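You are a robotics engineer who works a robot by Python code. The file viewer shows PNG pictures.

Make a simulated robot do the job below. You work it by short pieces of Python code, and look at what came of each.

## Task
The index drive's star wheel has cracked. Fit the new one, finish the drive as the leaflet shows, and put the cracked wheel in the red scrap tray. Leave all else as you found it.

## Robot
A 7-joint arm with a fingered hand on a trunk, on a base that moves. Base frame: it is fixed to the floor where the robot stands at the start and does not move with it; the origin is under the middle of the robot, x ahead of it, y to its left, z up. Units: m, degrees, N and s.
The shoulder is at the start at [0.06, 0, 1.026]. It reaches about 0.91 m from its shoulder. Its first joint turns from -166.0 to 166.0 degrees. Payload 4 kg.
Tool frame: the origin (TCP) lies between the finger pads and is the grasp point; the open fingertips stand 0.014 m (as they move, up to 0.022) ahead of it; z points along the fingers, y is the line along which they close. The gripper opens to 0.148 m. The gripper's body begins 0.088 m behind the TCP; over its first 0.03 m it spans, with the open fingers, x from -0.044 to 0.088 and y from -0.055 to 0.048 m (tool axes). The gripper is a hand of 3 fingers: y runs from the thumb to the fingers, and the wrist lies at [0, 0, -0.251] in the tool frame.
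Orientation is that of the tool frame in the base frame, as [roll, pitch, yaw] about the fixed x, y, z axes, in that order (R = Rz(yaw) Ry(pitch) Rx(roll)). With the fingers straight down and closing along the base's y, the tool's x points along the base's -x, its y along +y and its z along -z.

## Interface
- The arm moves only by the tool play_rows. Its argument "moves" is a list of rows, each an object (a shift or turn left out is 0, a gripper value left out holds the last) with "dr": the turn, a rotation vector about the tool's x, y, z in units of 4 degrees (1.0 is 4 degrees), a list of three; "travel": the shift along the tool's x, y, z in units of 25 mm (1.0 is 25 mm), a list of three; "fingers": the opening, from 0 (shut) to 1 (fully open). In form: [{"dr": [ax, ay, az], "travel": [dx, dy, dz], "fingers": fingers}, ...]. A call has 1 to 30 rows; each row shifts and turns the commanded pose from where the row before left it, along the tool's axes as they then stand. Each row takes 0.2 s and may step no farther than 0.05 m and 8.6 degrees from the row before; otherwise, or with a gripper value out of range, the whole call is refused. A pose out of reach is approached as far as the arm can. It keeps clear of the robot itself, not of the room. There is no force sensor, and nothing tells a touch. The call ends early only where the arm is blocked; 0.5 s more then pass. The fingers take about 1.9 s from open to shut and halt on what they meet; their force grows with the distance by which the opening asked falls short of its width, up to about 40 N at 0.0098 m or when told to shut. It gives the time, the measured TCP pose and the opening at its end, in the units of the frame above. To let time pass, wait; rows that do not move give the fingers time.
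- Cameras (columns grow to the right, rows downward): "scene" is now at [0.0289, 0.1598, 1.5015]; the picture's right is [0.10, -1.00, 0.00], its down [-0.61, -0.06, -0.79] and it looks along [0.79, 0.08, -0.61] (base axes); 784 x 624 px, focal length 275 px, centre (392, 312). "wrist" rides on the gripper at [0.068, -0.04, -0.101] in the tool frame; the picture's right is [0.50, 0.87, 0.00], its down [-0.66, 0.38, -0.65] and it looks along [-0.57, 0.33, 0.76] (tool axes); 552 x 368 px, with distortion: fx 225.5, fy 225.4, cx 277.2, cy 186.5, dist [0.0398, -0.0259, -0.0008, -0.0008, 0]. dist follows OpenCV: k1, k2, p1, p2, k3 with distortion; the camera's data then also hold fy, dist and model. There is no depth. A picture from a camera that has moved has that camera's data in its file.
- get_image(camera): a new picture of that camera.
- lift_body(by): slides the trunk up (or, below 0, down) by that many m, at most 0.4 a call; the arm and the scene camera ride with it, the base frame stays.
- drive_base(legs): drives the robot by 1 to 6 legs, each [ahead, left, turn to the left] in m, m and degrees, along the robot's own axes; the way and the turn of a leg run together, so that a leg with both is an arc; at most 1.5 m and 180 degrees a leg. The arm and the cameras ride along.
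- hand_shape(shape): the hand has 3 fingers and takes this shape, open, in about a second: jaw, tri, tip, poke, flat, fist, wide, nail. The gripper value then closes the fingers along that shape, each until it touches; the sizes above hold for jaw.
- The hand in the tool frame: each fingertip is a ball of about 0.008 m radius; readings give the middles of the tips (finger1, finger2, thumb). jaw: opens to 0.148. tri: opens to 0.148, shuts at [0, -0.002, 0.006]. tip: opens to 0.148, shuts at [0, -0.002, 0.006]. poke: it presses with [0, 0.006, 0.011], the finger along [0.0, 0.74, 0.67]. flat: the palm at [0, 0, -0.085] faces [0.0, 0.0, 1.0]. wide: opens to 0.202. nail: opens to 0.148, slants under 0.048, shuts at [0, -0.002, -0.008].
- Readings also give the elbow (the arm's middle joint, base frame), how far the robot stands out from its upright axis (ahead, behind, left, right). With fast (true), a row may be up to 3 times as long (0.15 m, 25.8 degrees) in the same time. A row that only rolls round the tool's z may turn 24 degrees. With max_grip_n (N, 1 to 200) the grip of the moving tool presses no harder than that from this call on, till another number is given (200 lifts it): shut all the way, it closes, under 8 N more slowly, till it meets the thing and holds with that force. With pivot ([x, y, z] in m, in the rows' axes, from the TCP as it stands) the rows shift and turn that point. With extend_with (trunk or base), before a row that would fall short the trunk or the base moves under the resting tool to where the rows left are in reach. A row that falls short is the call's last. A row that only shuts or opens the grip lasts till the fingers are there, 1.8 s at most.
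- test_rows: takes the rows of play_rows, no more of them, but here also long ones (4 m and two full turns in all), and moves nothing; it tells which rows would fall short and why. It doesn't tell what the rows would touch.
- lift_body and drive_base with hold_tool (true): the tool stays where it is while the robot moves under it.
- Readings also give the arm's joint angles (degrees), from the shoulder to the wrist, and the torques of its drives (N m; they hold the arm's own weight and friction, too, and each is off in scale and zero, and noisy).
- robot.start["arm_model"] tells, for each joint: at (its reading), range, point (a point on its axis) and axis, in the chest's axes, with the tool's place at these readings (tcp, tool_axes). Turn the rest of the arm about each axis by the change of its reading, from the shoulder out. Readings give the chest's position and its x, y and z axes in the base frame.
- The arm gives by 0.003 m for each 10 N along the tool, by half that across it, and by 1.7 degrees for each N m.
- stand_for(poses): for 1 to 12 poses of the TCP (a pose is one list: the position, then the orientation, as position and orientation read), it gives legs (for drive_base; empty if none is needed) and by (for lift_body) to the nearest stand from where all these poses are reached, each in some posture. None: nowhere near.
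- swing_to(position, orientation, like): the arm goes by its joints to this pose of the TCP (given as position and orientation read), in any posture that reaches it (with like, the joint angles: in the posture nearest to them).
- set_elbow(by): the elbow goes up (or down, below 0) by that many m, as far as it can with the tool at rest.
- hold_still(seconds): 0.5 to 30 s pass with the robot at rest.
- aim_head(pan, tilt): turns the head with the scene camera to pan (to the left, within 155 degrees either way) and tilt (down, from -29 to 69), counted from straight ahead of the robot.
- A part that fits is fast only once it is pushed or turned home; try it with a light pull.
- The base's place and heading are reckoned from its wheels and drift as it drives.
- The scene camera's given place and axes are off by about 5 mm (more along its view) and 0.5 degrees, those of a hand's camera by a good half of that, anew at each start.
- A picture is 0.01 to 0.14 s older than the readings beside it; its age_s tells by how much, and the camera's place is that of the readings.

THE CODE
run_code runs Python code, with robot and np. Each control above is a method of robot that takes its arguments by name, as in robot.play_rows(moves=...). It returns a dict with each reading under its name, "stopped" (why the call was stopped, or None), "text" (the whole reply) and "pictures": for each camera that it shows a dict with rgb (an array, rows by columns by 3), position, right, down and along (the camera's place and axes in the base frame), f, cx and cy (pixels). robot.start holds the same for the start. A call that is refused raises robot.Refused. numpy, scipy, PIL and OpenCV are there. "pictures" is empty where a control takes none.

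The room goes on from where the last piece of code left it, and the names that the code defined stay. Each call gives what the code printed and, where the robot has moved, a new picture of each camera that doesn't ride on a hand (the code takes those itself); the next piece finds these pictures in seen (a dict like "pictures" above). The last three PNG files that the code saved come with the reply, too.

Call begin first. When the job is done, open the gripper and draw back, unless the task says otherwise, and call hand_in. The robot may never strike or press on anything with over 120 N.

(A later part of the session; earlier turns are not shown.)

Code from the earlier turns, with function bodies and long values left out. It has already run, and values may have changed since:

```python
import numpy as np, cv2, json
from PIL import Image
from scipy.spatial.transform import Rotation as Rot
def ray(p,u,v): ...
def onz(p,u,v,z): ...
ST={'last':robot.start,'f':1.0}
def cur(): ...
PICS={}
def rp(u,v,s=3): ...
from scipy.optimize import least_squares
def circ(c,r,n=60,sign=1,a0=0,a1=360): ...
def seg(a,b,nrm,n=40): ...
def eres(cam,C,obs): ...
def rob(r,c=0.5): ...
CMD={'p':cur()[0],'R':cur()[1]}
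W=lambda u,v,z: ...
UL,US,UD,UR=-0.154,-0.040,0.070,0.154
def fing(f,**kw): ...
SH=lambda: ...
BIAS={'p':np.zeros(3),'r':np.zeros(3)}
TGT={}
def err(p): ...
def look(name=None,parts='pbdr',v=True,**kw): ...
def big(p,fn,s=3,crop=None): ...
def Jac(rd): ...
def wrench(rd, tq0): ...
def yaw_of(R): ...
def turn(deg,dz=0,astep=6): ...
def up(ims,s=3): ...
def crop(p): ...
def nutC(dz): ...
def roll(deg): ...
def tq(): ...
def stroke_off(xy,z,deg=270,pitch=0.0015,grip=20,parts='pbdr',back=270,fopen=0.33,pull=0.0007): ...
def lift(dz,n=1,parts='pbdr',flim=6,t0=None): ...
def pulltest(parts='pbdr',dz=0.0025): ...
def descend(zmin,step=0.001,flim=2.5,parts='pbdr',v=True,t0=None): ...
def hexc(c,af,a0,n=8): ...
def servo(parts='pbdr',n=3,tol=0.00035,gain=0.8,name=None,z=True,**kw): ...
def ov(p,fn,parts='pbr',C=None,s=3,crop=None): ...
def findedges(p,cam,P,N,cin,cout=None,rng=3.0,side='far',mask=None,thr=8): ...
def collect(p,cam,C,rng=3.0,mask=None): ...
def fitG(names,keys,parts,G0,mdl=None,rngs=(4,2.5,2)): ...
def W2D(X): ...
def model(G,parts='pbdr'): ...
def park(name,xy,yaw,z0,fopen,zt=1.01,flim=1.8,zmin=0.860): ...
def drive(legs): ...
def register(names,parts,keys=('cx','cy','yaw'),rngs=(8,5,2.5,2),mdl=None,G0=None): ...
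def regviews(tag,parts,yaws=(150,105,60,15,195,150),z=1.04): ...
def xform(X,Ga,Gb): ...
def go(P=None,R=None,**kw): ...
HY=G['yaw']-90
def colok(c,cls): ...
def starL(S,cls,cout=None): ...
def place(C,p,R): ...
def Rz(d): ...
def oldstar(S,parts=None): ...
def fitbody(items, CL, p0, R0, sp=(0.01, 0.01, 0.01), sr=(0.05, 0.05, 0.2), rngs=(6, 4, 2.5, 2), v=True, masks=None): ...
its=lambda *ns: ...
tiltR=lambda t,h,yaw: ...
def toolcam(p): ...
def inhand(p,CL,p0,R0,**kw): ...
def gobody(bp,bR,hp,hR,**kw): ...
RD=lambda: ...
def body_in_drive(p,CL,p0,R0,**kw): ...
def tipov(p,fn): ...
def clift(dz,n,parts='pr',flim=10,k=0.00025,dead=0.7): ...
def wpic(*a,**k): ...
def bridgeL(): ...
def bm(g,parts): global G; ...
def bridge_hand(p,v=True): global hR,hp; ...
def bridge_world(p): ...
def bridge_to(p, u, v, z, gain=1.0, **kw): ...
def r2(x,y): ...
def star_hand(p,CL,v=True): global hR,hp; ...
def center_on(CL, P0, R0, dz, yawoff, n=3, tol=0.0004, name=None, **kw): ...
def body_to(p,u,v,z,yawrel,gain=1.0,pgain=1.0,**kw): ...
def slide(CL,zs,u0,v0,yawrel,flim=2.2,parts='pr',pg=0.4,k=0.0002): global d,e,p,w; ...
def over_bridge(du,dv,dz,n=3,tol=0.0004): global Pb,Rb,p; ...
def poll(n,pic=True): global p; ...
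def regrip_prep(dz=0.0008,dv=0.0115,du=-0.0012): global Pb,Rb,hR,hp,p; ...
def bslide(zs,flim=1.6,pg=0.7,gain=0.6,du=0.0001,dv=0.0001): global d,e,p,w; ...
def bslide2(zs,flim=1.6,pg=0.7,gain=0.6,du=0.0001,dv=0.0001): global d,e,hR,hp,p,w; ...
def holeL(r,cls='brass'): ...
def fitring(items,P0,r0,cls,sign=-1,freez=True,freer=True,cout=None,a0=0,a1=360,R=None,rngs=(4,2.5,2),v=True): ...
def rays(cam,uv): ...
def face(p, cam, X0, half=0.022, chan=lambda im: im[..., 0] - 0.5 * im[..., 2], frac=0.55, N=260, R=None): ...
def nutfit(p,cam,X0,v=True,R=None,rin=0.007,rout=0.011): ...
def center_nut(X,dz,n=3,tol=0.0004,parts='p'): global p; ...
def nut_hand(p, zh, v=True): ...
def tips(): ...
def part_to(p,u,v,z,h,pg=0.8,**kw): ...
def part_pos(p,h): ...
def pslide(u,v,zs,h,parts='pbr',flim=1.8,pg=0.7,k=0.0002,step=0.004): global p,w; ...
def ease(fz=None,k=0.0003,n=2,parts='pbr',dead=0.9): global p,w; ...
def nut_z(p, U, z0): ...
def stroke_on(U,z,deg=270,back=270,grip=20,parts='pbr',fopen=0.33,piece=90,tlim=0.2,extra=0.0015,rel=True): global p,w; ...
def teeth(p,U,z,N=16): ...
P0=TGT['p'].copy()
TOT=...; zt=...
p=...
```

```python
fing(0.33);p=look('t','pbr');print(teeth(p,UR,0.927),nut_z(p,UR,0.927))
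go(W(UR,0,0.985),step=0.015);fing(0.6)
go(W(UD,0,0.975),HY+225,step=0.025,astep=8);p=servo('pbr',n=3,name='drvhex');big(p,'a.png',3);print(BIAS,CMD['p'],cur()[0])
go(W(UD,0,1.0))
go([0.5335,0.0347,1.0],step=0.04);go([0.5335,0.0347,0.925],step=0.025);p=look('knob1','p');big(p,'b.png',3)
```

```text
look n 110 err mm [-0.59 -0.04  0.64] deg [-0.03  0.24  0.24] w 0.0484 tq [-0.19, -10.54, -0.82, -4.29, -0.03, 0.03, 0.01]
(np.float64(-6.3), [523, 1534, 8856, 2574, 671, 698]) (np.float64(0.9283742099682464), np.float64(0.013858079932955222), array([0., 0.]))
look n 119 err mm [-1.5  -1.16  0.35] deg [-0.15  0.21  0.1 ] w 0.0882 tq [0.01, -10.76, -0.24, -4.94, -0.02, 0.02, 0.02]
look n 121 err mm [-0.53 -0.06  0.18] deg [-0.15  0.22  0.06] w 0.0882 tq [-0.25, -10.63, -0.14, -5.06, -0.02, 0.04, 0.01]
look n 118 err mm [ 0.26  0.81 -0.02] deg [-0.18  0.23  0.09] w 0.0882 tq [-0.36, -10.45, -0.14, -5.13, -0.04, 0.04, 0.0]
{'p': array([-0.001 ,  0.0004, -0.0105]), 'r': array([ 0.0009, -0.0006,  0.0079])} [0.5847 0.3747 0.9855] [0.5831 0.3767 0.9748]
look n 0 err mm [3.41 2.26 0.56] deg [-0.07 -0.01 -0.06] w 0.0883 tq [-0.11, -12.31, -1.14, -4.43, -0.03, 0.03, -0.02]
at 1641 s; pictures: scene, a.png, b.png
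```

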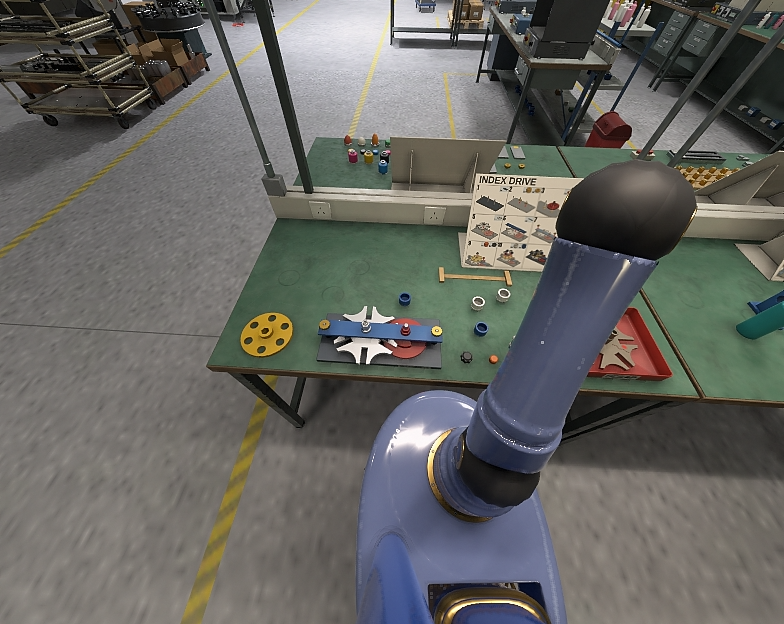

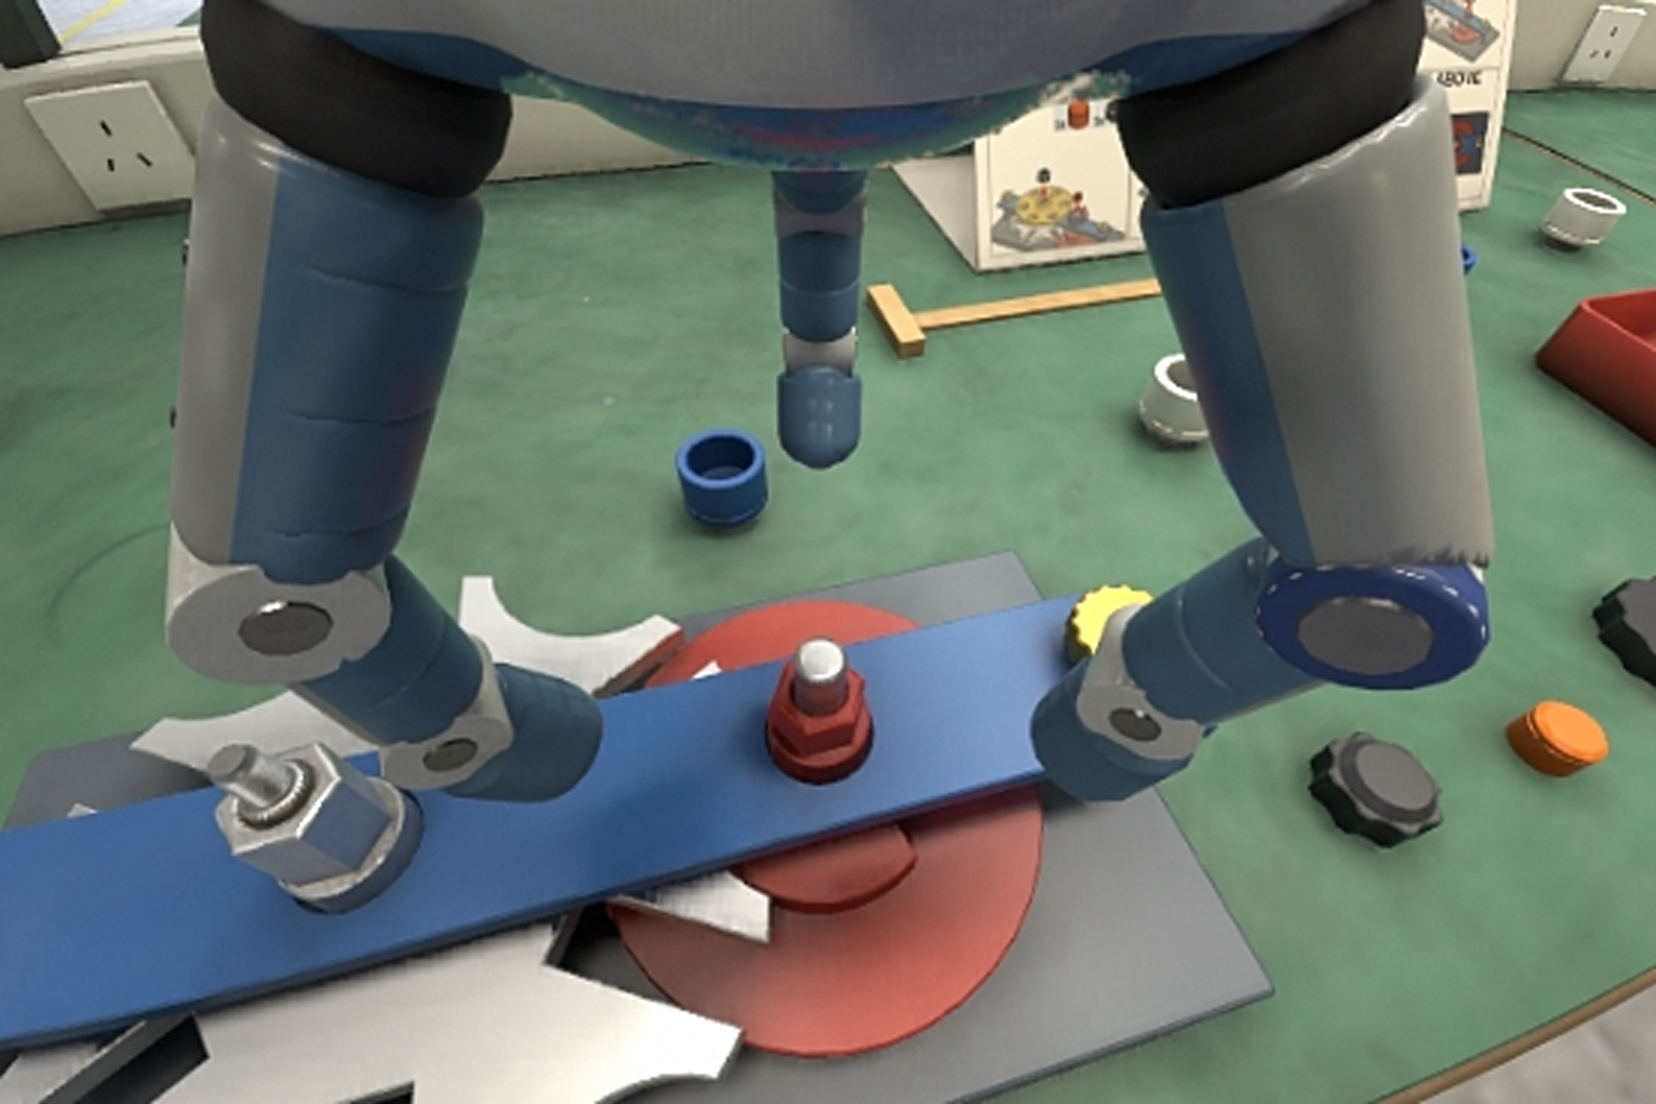

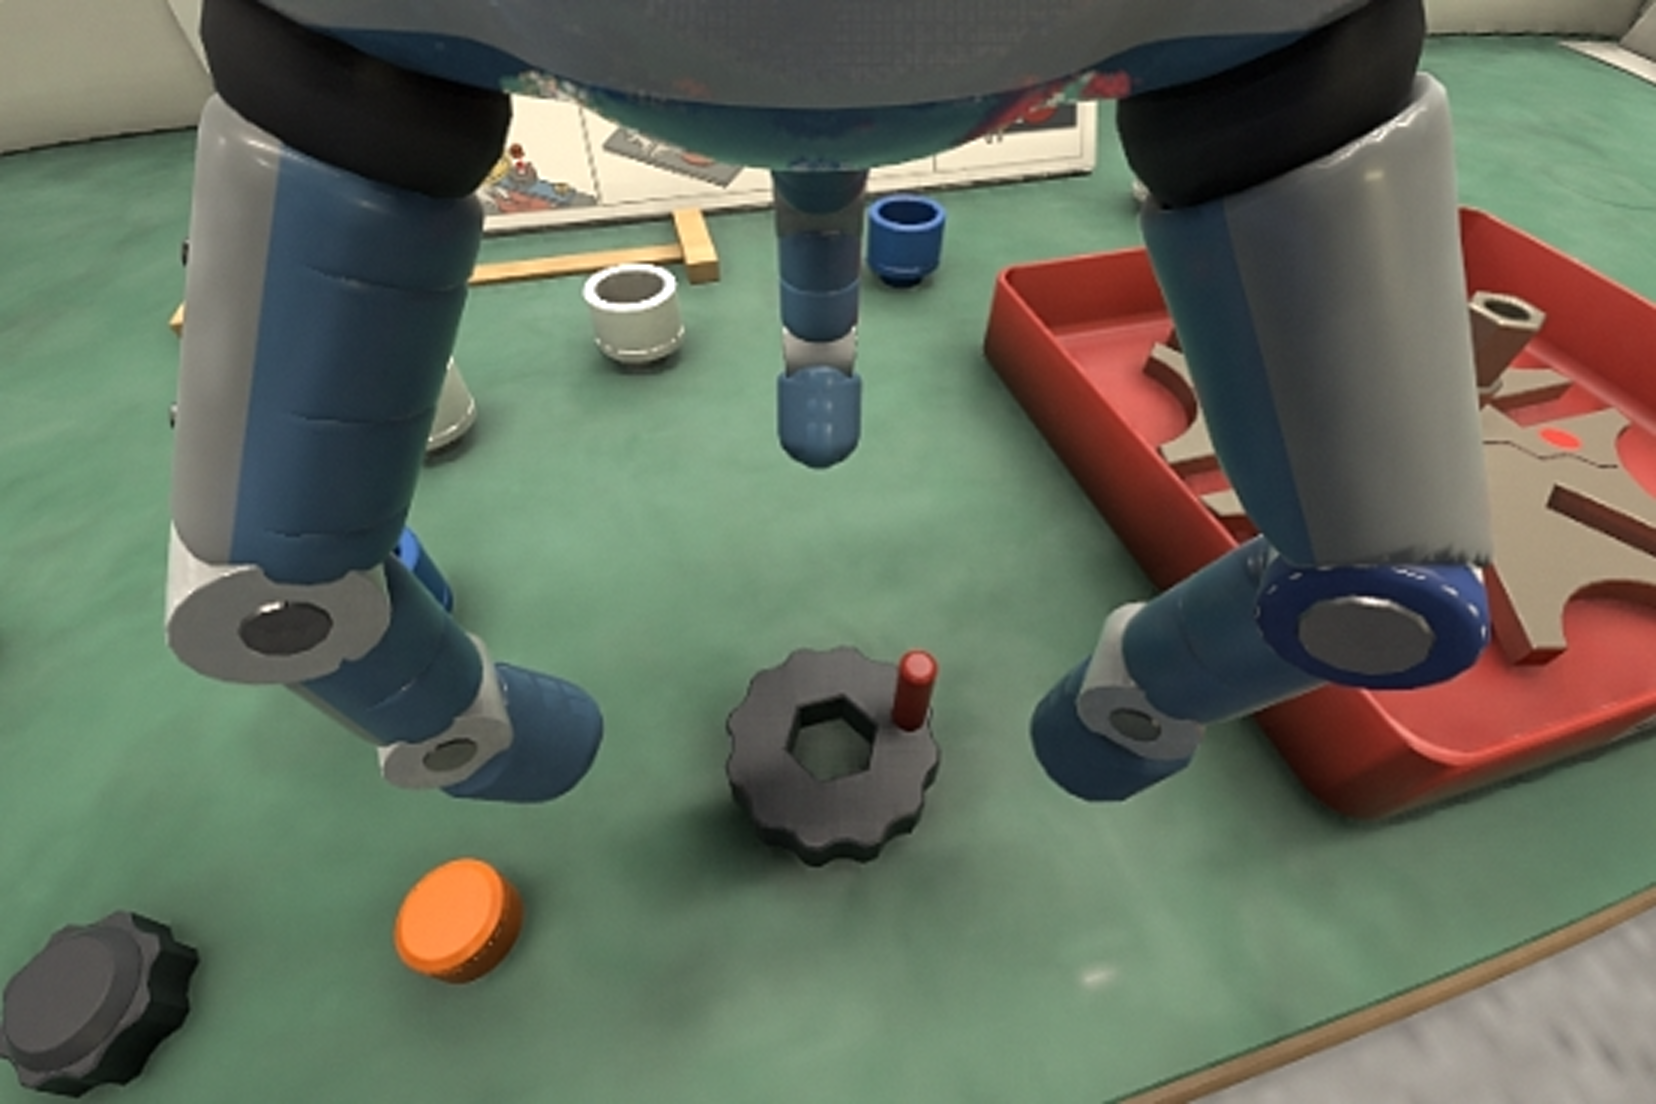

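```python
def resync():
    CMD['p']=CMD['p']+BIAS['p'];CMD['R']=Rot.from_rotvec(BIAS['r'])*CMD['R'];BIAS['p']=np.zeros(3);BIAS['r']=np.zeros(3)
BIAS['p']=BIAS['p']+np.array([0.0034,0.0022,0.0005]);resync();print(CMD['p'],cur()[0])
pa=p
def hexL(af,sign,cin='any',cout='any',side='all',z=0,n=7):
    C=[]
    for k in range(6):
        a0,a1=np.radians(60*k),np.radians(60*k+60);Rr=af/np.sqrt(3)
        A=np.array([Rr*np.cos(a0),Rr*np.sin(a0),z]);B_=np.array([Rr*np.cos(a1),Rr*np.sin(a1),z]);nr=np.array([np.cos((a0+a1)/2),np.sin((a0+a1)/2),0])
        C.append((*seg(A+(B_-A)*0.15,B_-(B_-A)*0.15,nr*sign,n),cin,cout,side))
    return C
def rect_ov(p,cam,X0,half,C=(),N=480,R=None,gam=0.7):
    R=RD() if R is None else R
    im,g=face(p,cam,X0,half=half,N=N,R=R);im=(255*(im.clip(0,255)/255)**gam).astype(np.uint8).copy()
    for c in C:
        L=R.inv().apply(c[0]-X0)
        for q in L: cv2.circle(im,(int(round((q[0]+half)/(2*half)*(N-1))),int(round((q[1]+half)/(2*half)*(N-1)))),1,(0,255,0),-1)
    return im[::-1]
def fithex(items,P0,a0,af,sign,freez=True,freeaf=True,rngs=(3,2,1.5),Rb=None,v=True,**kw):
    x=np.r_[np.array(P0)*1e3,a0,af*1e3];x0=x.copy();Rb=Rot.identity() if Rb is None else Rb
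    mkC=lambda x:place(hexL(x[4]*1e-3,sign,**kw),x[:3]*1e-3,Rb*Rot.from_euler('z',x[3],degrees=True))
    sp=np.array([4,4,3 if freez else 0.02,8,1 if freeaf else 0.005])
    for rng in rngs:
        obs=[collect(p,c,mkC(x),rng) for p,c in items]
        s=least_squares(lambda x:np.concatenate([(x-x0)/sp]+[rob(eres(c,mkC(x),o))/0.4 for (p,c),o in zip(items,obs)]),x,max_nfev=12);x=s.x
    if v: print('   hex',x.round(2),'n',len(s.fun)-5,'med',np.round(np.median(np.abs(s.fun[5:]))*0.4,2))
    return x[:3]*1e-3,x[3],x[4]*1e-3,mkC(x)
Xk=onz(pa['cam'],*rp(831,737),0.8625);print(Xk)
go(TGT['p']+np.r_[(Xk-cur()[0])[:2],-0.04],step=0.012);p=look('knob2','p');pb=p
Xk,ak,afk,C=fithex([(pa,pa['cam']),(pb,pb['cam'])],Xk,HY,0.0202,-1)
Xk,ak,afk,C=fithex([(pa,pa['cam']),(pb,pb['cam'])],Xk,ak,afk,-1)
q=PICS['drvhex'];Xd,ad,afd,C2=fithex([(q,q['cam'])],W(UD,0,0.934),HY,0.019,1)
print(W2D(Xd),ad-HY,ak-HY)
Image.fromarray(np.concatenate([rect_ov(pa,pa['cam'],Xk,0.035,C),rect_ov(pb,pb['cam'],Xk,0.035,C),rect_ov(q,q['cam'],Xd,0.02,C2)],1)).save('a.png')
```

```text
[0.5369 0.0369 0.9255] [0.5369 0.0367 0.9259]
[0.5348 0.0342 0.8625]
look n 0 err mm [-0.59 -1.35 -0.72] deg [-0.03  0.03 -0.02] w 0.0883 tq [-0.12, -13.09, -1.26, -3.59, -0.07, 0.04, 0.02]
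   hex [535.86  33.23 859.28 -92.81  22.18] n 83 med 0.16
   hex [536.05  33.19 858.91 -92.71  22.26] n 83 med 0.17
   hex [583.41 375.68 934.87 -94.12  19.82] n 36 med 0.22
[ 0.0694 -0.0003  0.9349] 0.09417004024307118 1.5041060748248896
at 1642 s; pictures: scene, a.png
```

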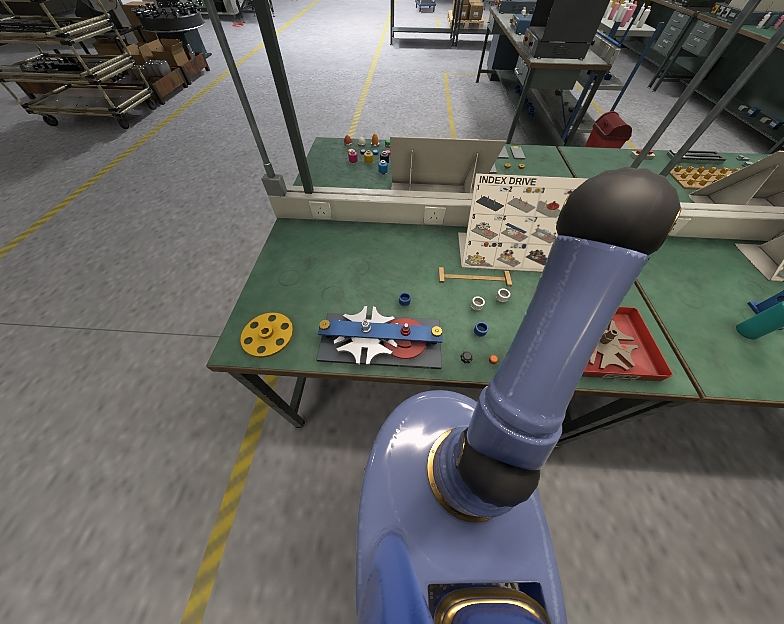

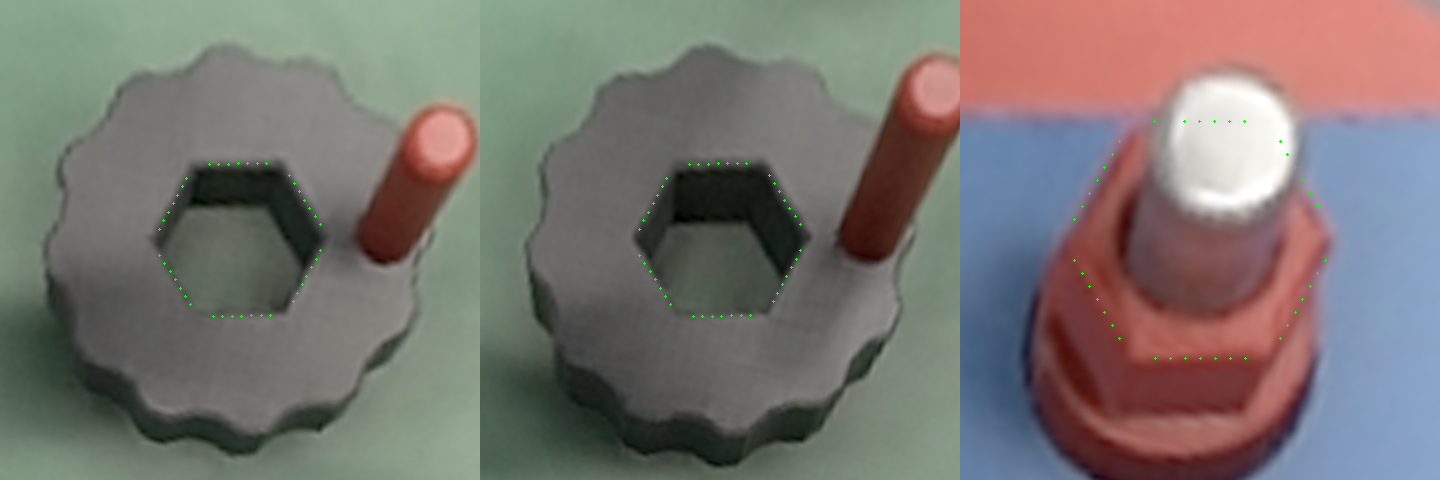

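```python
Xk,ak,afk,C=fithex([(pb,pb['cam'])],[Xk[0]-0.001,Xk[1],0.861],ak,0.022,-1,freez=False)
fing(0.52,max_grip_n=20);ST['t0']=tq()
go(TGT['p']+np.r_[(Xk-p['T'][0])[:2],0.872-p['T'][0][2]],step=0.006);p=look('k3','p',v=False)
Xk,ak,afk,C=fithex([(p,p['cam'])],Xk,ak,afk,-1,freez=False)
go(TGT['p']+np.r_[(Xk-p['T'][0])[:2],0.8662-p['T'][0][2]],step=0.003);p=look('k3','p',v=False);print(p['T'][0],wrench(ST['last'],ST['t0']).round(2))
Xk,ak,afk,C=fithex([(p,p['cam'])],Xk,ak,afk,-1,freez=False)
fing(0,max_grip_n=20);p=look('k4','p',v=False);print(p['T'][0],wrench(ST['last'],ST['t0']).round(2),ST['last']['grip_width'])
Xk,ak,_,C=fithex([(p,p['cam'])],Xk,ak,afk,-1,freez=False,freeaf=False)
Pt,Rt=p['T'];HK=Rt.inv().apply(Xk-Pt);RK=Rt.inv()*Rot.from_euler('z',ak,degrees=True);print(HK,tips())
go(TGT['p']+[0,0,0.015],step=0.005);p=look('k5','p',v=False)
h2,a2,_,C=fithex([(p,toolcam(p))],HK,0,afk,-1,Rb=RK,freeaf=False)
big(p,'a.png',2)
go([*TGT['p'][:2],0.99],step=0.025)
go(W(UD,0,0.99),yaw_of(TGT['R'])-(ak-ad),step=0.03)
go(W(UD,0,0.972),step=0.01);p=servo('pbr',n=3)
h3,a3,_,C=fithex([(p,toolcam(p))],HK,0,afk,-1,Rb=RK,freeaf=False)
big(p,'b.png',3)
```

```text
hex [534.8   33.37 861.   -92.87  21.94] n 42 med 0.14
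   hex [533.57  33.61 861.   -92.76  21.76] n 42 med 0.08
[0.5349 0.0331 0.8665] [-0.26  0.3   0.56  0.02]
   hex [534.09  33.14 861.   -92.75  21.68] n 42 med 0.11
[0.5353 0.0332 0.8668] [-0.26  0.16  0.33 -0.01] 0.0499
   hex [534.52  33.07 861.   -93.47  21.68] n 17 med 0.4
[ 0.0004 -0.0006  0.0058] [[30.1, 17.7, 4.9], [-28.5, 16.7, 5.3], [0.1, -30.2, 6.8]]
   hex [ 1.73 -1.09  3.78  0.89 21.68] n 17 med 0.12
look n 67 err mm [-1.09 -1.06  0.38] deg [ 0.32 -0.01  0.01] w 0.05 tq [-0.51, -10.55, -0.32, -4.93, -0.03, 0.03, 0.03]
look n 68 err mm [-0.19 -0.34  0.22] deg [-0.07  0.01  0.06] w 0.05 tq [-0.11, -10.66, -0.29, -5.1, -0.04, 0.03, 0.01]
   hex [ 1.33 -1.3   4.47 -0.1  21.68] n 15 med 0.06
at 1656 s; pictures: scene, a.png, b.png
```

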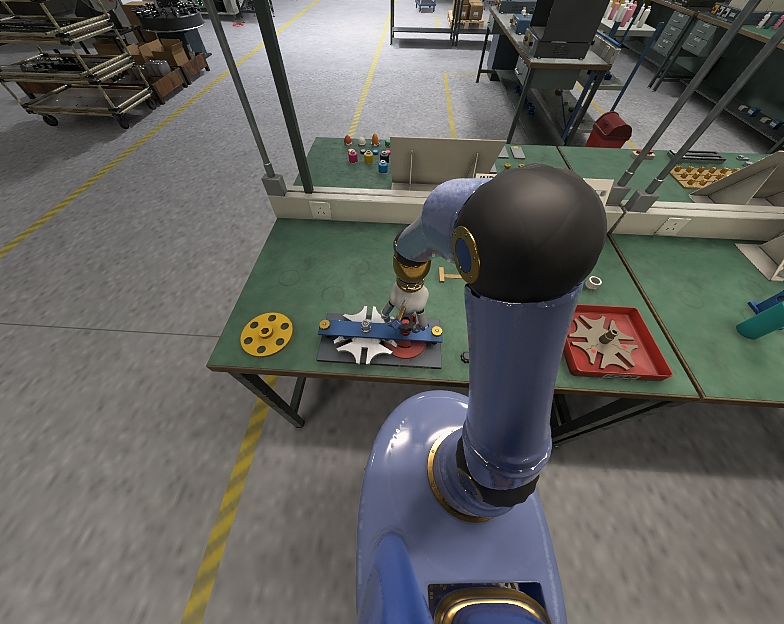

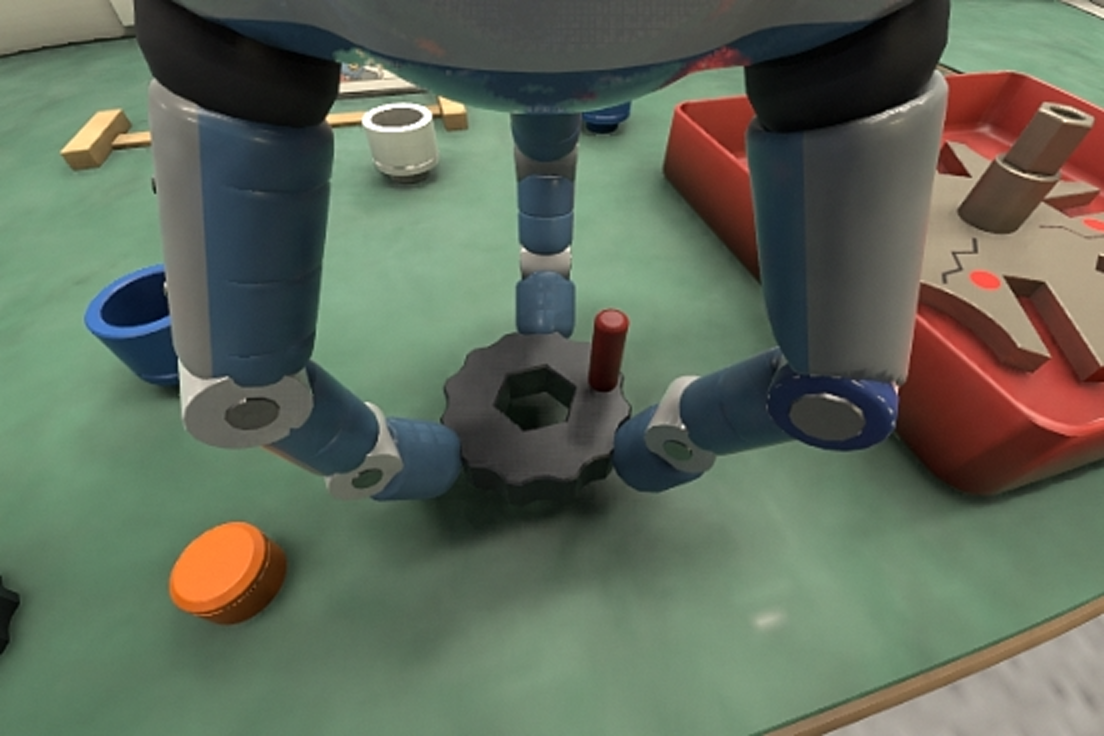

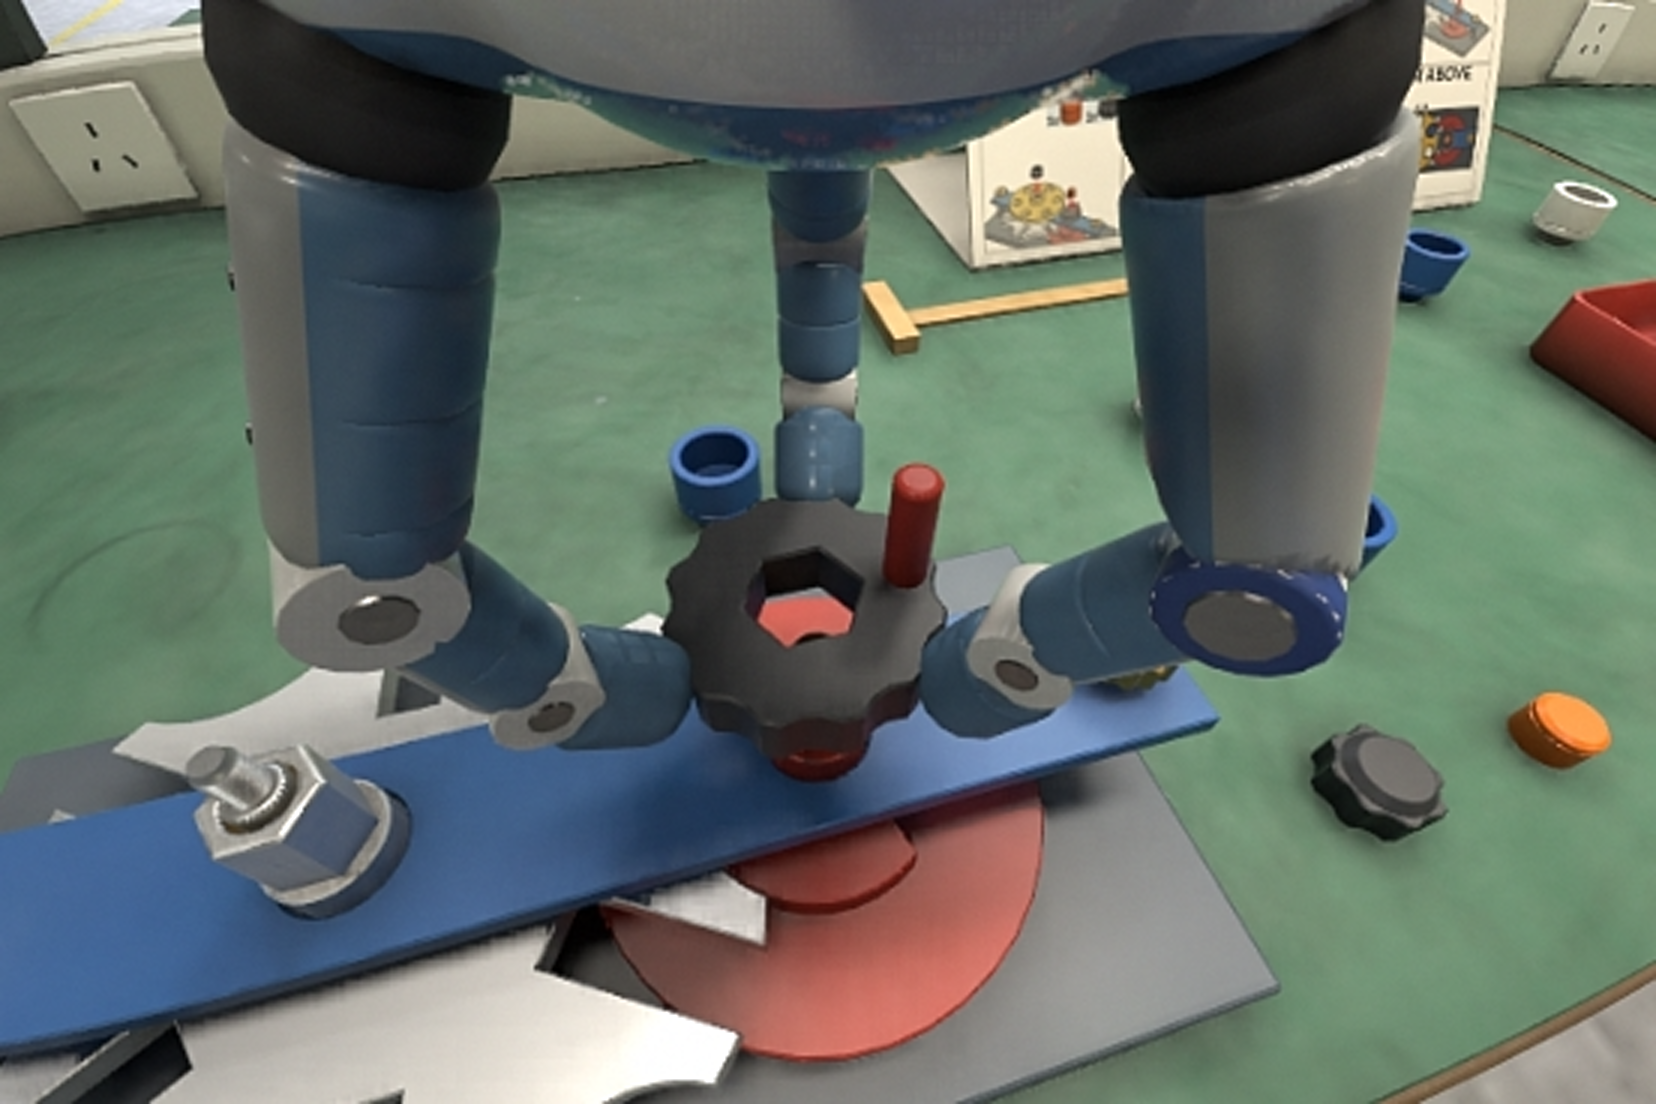

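```python
tc=toolcam(p)
def onplane(cam,u,v,z):
    o,d=ray(cam,u,v);return o+d*(z-o[2])/d[2]
h0=onplane(tc,*rp(804,598),0.0058);print(h0)
h3,a3,af3,C=fithex([(p,tc)],h0,0,afk,-1,Rb=RK,freeaf=False,rngs=(4,3,2,1.5))
h4,a4,af4,C=fithex([(p,tc)],h0,a3,afk,-1,Rb=RK,freez=False,rngs=(4,3,2,1.5))
q=PICS['k3'];Xq,aq,_,Cq=fithex([(q,q['cam'])],[0.53409,0.03314,0.861],-92.75,afk,-1,freez=False)
Rq=Rot.from_euler('z',aq,degrees=True);Rh=RK*Rot.from_euler('z',a4,degrees=True)
Image.fromarray(np.concatenate([rect_ov(q,q['cam'],Xq,0.05,Cq,N=600,R=Rq),rect_ov(p,tc,h4,0.05,C,N=600,R=Rh)],1)).save('a.png')
print(toolcam(q)['position'],q['T'][1].inv().apply(Xq-q['T'][0]))
```

```text
[0.0004 0.0031 0.0058]
   hex [ 0.15  3.2   4.69  1.31 21.68] n 37 med 0.14
   hex [-0.52  3.61  5.8   1.75 21.91] n 38 med 0.16
   hex [534.09  33.14 861.   -92.74  21.68] n 42 med 0.11
[ 0.0677 -0.0396 -0.1027] [ 0.0006 -0.0005  0.0055]
at 1656 s; pictures: a.png
```

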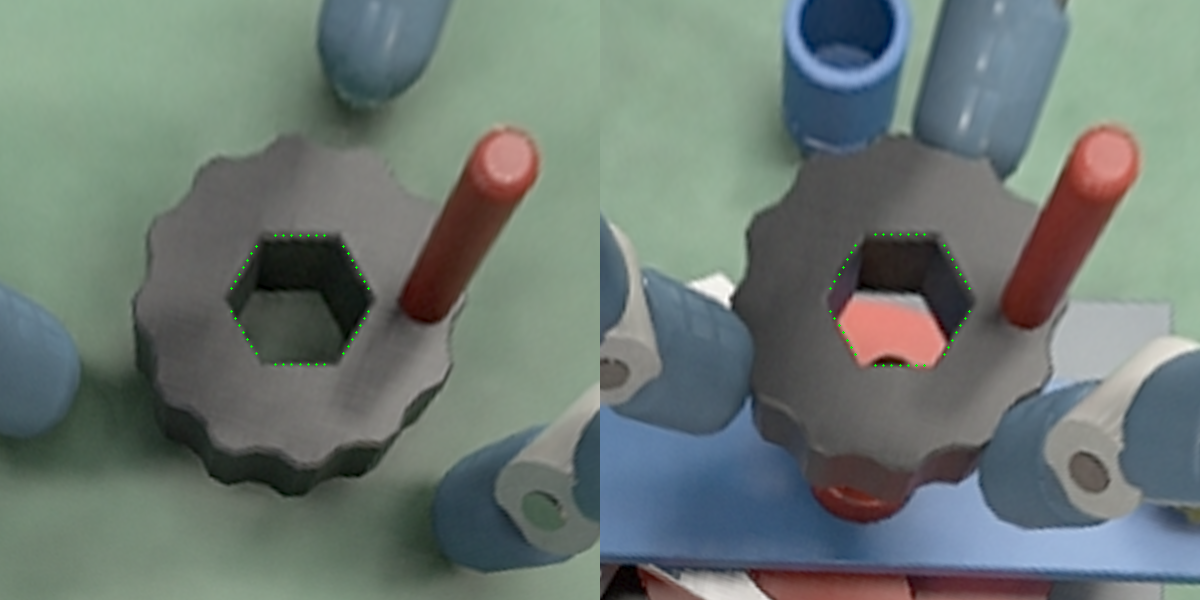

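```python
HK=np.array([-0.0002,0.0034,0.0053]);RK2=RK*Rot.from_euler('z',1.5,degrees=True)
ang=(p['T'][1]*RK2).as_euler('xyz',degrees=True);print(ang,ad)
go(TGT['p'],Rot.from_euler('z',ad-ang[2],degrees=True)*TGT['R']);p=look('k6','pbr',v=False);ST['t0']=tq()
ok=pslide(UD,0,[0.962,0.954,0.949,0.947,0.9455,0.944],HK,pg=0.75)
print((p['T'][1]*RK2).as_euler('xyz',degrees=True))
for z in [0.941,0.938,0.936,0.9345,0.9335,0.9325]:
    if not ok: break
    ok=pslide(UD,0,[z],HK,pg=0.0,flim=2.5);ease(None,n=1)
big(p,'b.png',3)
```

```text
[ -0.0111  -0.0241 -92.5067] -94.11837430497489
  part uvz [0.0691 0.0015 0.962 ] F [-0.11  0.18 -0.17  0.02] w 0.05 nobs 65
  part uvz [0.0705 0.0001 0.9539] F [-0.28  0.23  0.45  0.01] w 0.05 nobs 69
  part uvz [0.0699 0.0003 0.9497] F [-0.06  0.14 -0.07 -0.01] w 0.05 nobs 66
  part uvz [0.0695 0.0002 0.9468] F [-0.36  0.32 -0.23  0.02] w 0.05 nobs 66
  part uvz [0.07  0.    0.946] F [-0.32  0.31 -1.68  0.03] w 0.0498 nobs 64
  part uvz [ 0.0699 -0.0001  0.9458] F [-0.5   0.32 -5.19  0.04] w 0.0498 nobs 65
contact
[  0.143   -0.1239 -94.0062]
at 1665 s; pictures: scene, b.png
```

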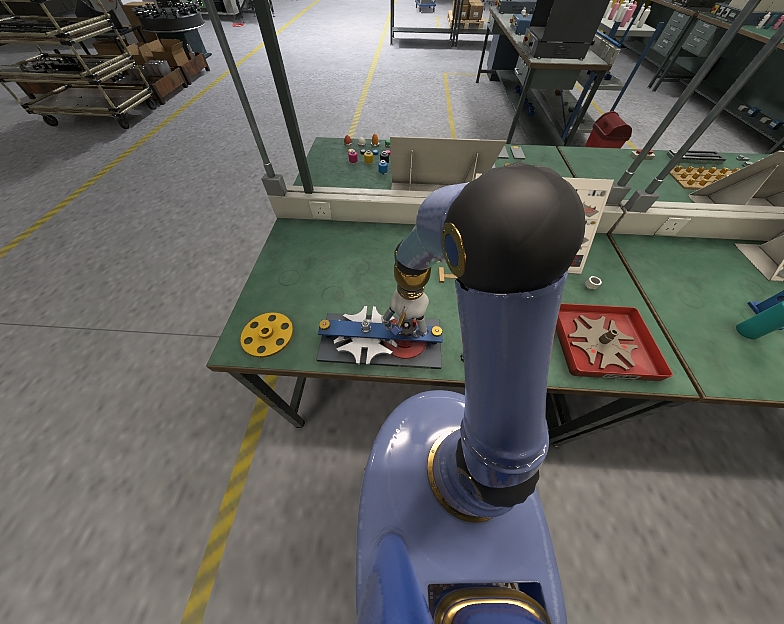

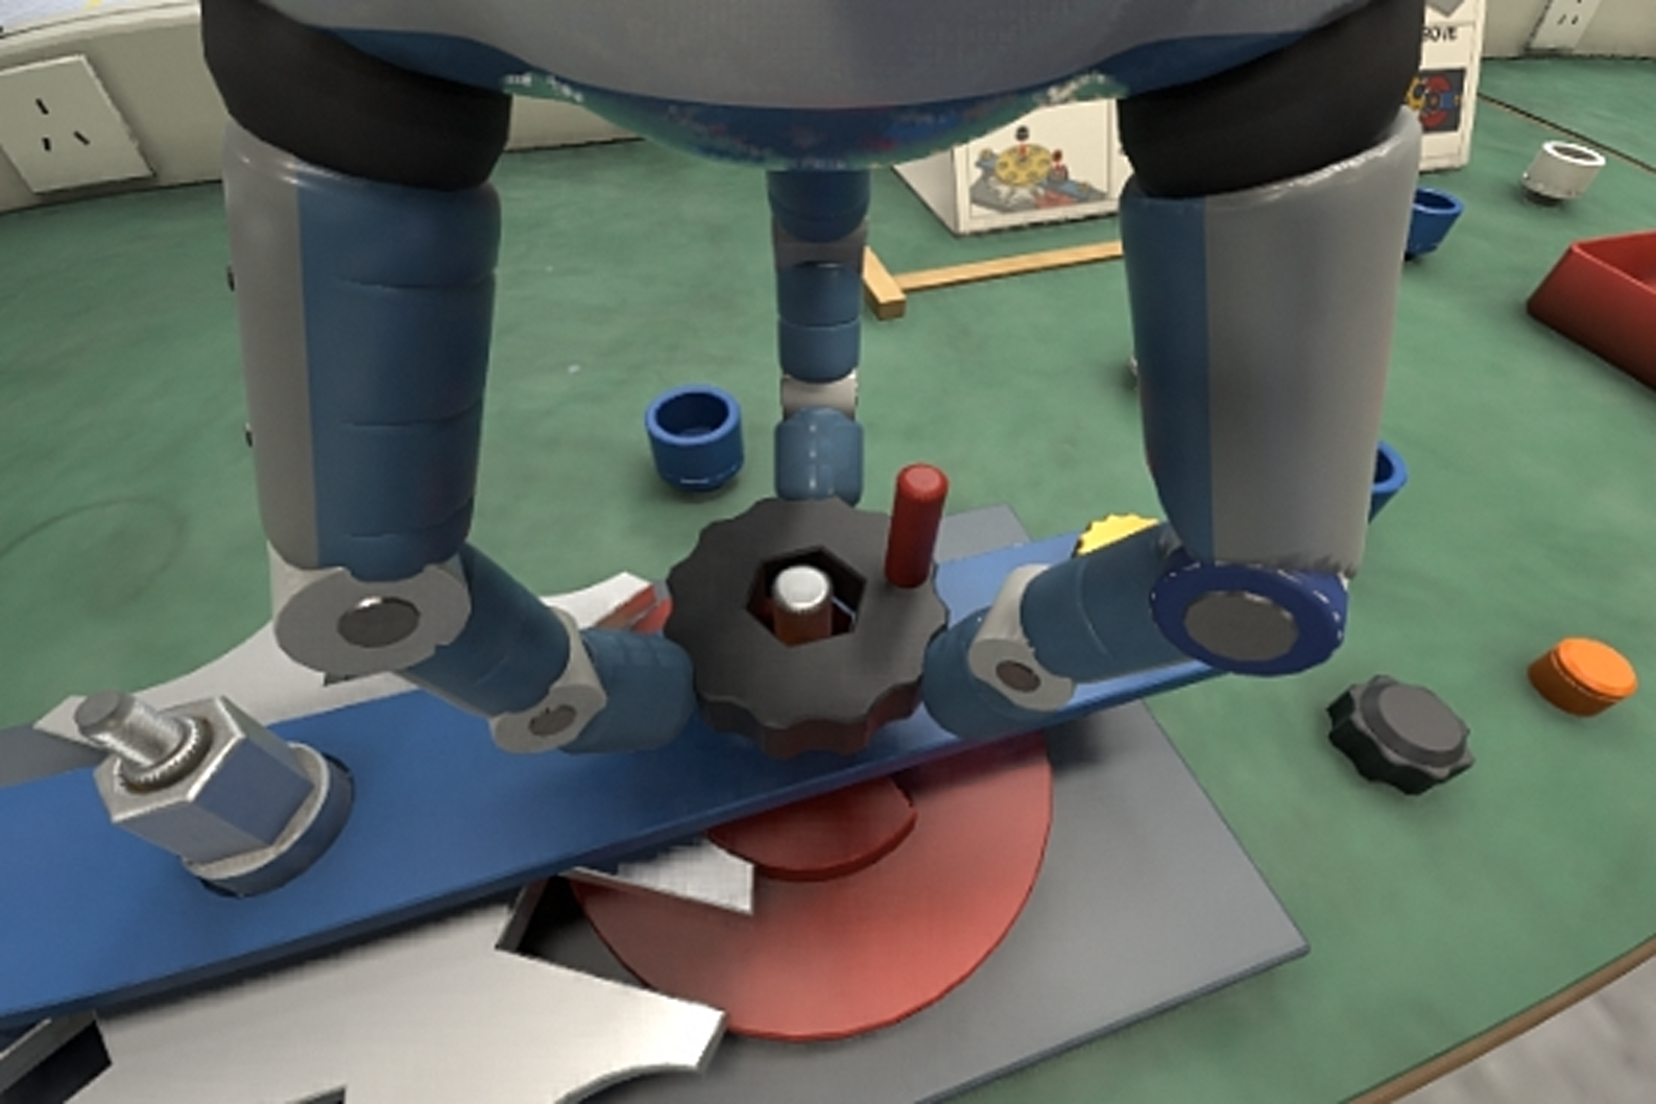

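```python
pc=p
go(TGT['p']+[0,0,0.0028],step=0.002);p=look('k7','pbr',v=False);print(wrench(ST['last'],ST['t0']).round(2),part_pos(p,HK).round(4))
ims=[]
for q in (pc,p):
    Pt,Rt=q['T'];Xh=Pt+Rt.apply(HK)
    Xh2,ah,afh,C=fithex([(q,q['cam'])],Xh,ad,0.0218,-1,freez=False);print(W2D(Xh2).round(4),ah-HY)
    ims.append(rect_ov(q,q['cam'],W(UD,0,Xh[2]),0.018,C,N=500))
    ims.append(rect_ov(q,q['cam'],W(UD,0,0.947),0.018,[circ(W(UD,0,0.947),0.005,24)],N=500))
q=PICS['drvhex'];ims.append(rect_ov(q,q['cam'],W(UD,0,0.947),0.018,[circ(W(UD,0,0.947),0.005,24)],N=500))
ims.append(rect_ov(q,q['cam'],W(UD,0,0.935),0.018,place(hexL(0.0198,1),W(UD,0,0.935),RD()),N=500))
Image.fromarray(np.concatenate([np.concatenate(ims[0::2],1),np.concatenate(ims[1::2],1)],0)).save('a.png')
```

```text
[-0.13  0.37 -0.21  0.  ] [ 0.0696 -0.0004  0.9469]
   hex [583.43 374.9  945.79 -94.79  22.01] n 41 med 0.15
[ 0.0702 -0.0003  0.9458] -0.5806926454790187
   hex [583.11 375.07 946.88 -94.89  21.77] n 42 med 0.17
[ 0.0701 -0.0006  0.9469] -0.6819091778862827
at 1666 s; pictures: scene, a.png
```

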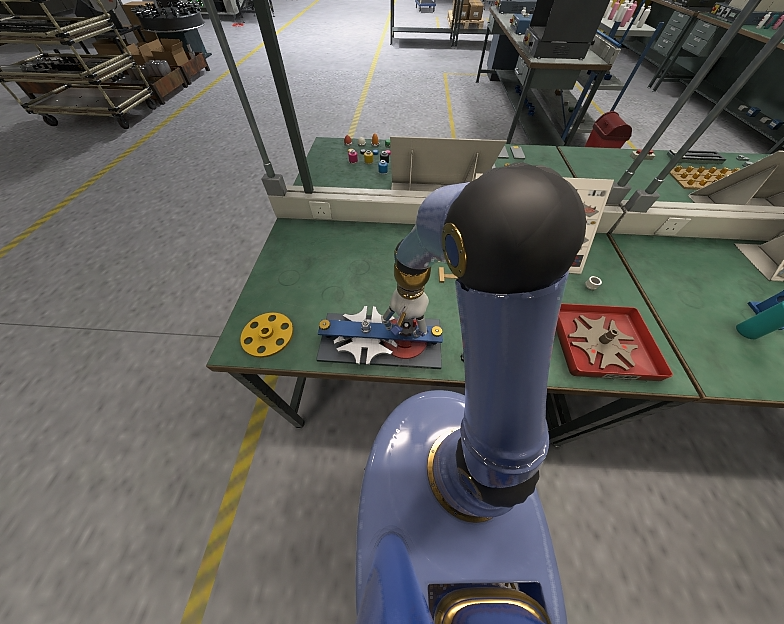

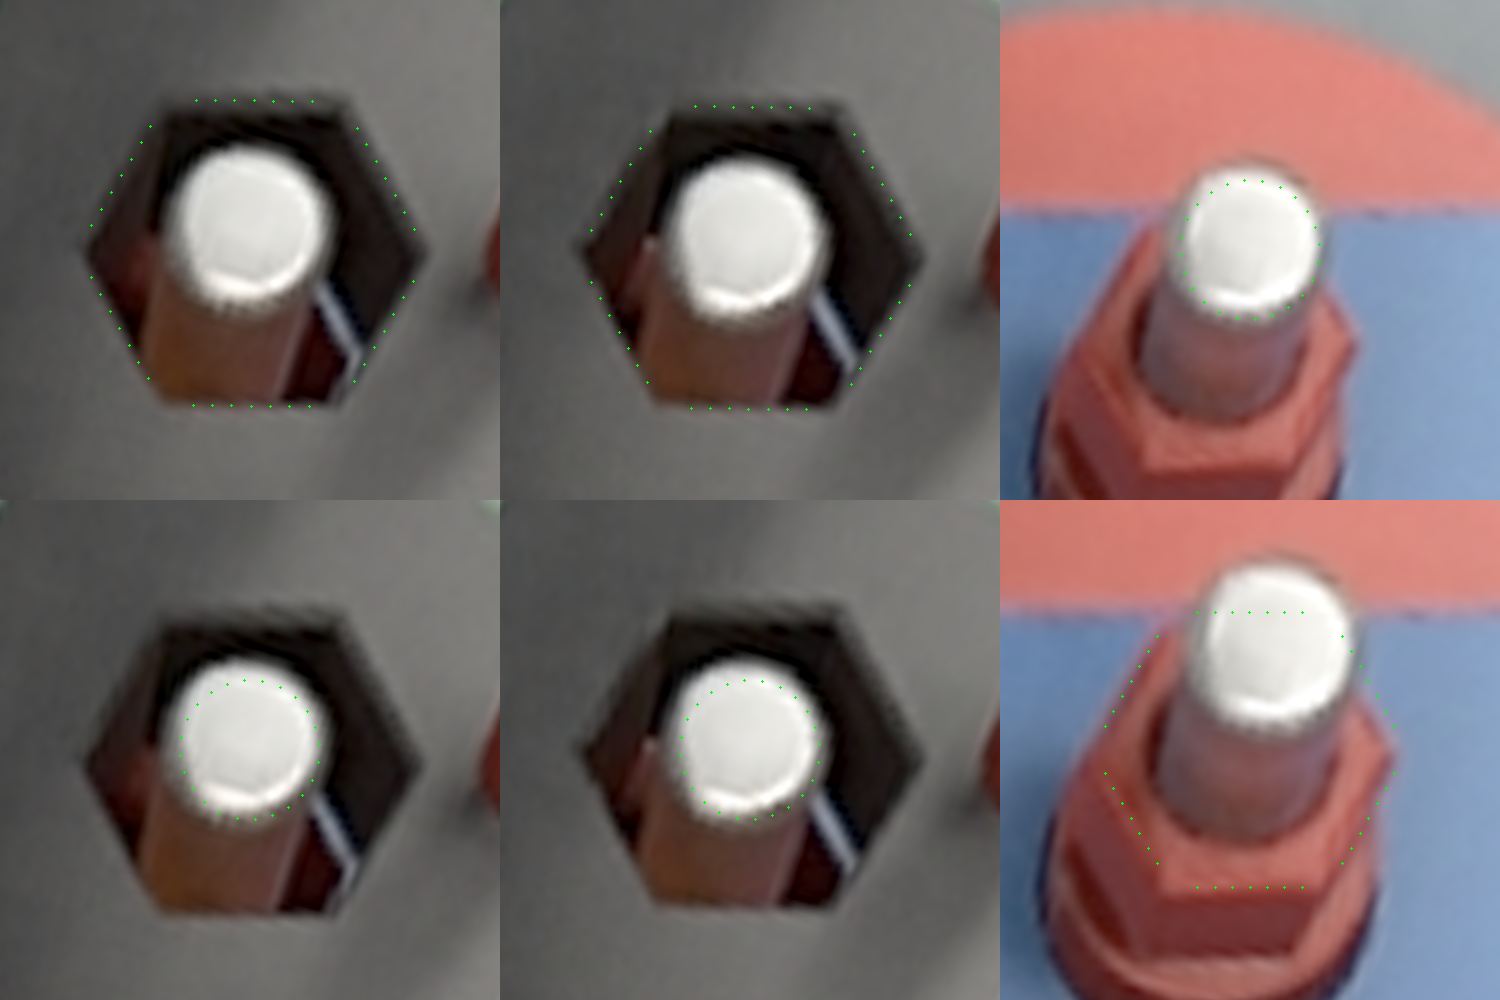

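```python
Pt,Rt=p['T'];HK=Rt.inv().apply(Xh2-Pt);print(HK)
go(TGT['p'],Rot.from_euler('z',0.7,degrees=True)*TGT['R']);p=look('k7','pbr',v=False)
ok=pslide(0.0693,0.0001,[0.9475,0.9468,0.9455,0.944],HK,pg=0.8,flim=2.5)
for z in [0.941,0.938,0.936,0.9345,0.9335,0.9325]:
    if not ok: break
    ok=pslide(UD,0,[z],HK,pg=0.0,flim=2.5);ease(None,n=1)
big(p,'b.png',3)
```

```text
[-0.0004  0.0029  0.0053]
  part uvz [ 0.0699 -0.0007  0.9478] F [-0.09  0.   -0.19  0.01] w 0.0503 nobs 69
  part uvz [0.0697 0.0004 0.947 ] F [-0.23  0.05 -0.1   0.01] w 0.0503 nobs 66
  part uvz [0.0699 0.001  0.9451] F [-0.46 -0.01  0.2  -0.01] w 0.0502 nobs 66
  part uvz [0.0696 0.0008 0.9448] F [-2.35  2.06 -2.83 -0.02] w 0.05 nobs 67
contact
at 1670 s; pictures: scene, b.png
```

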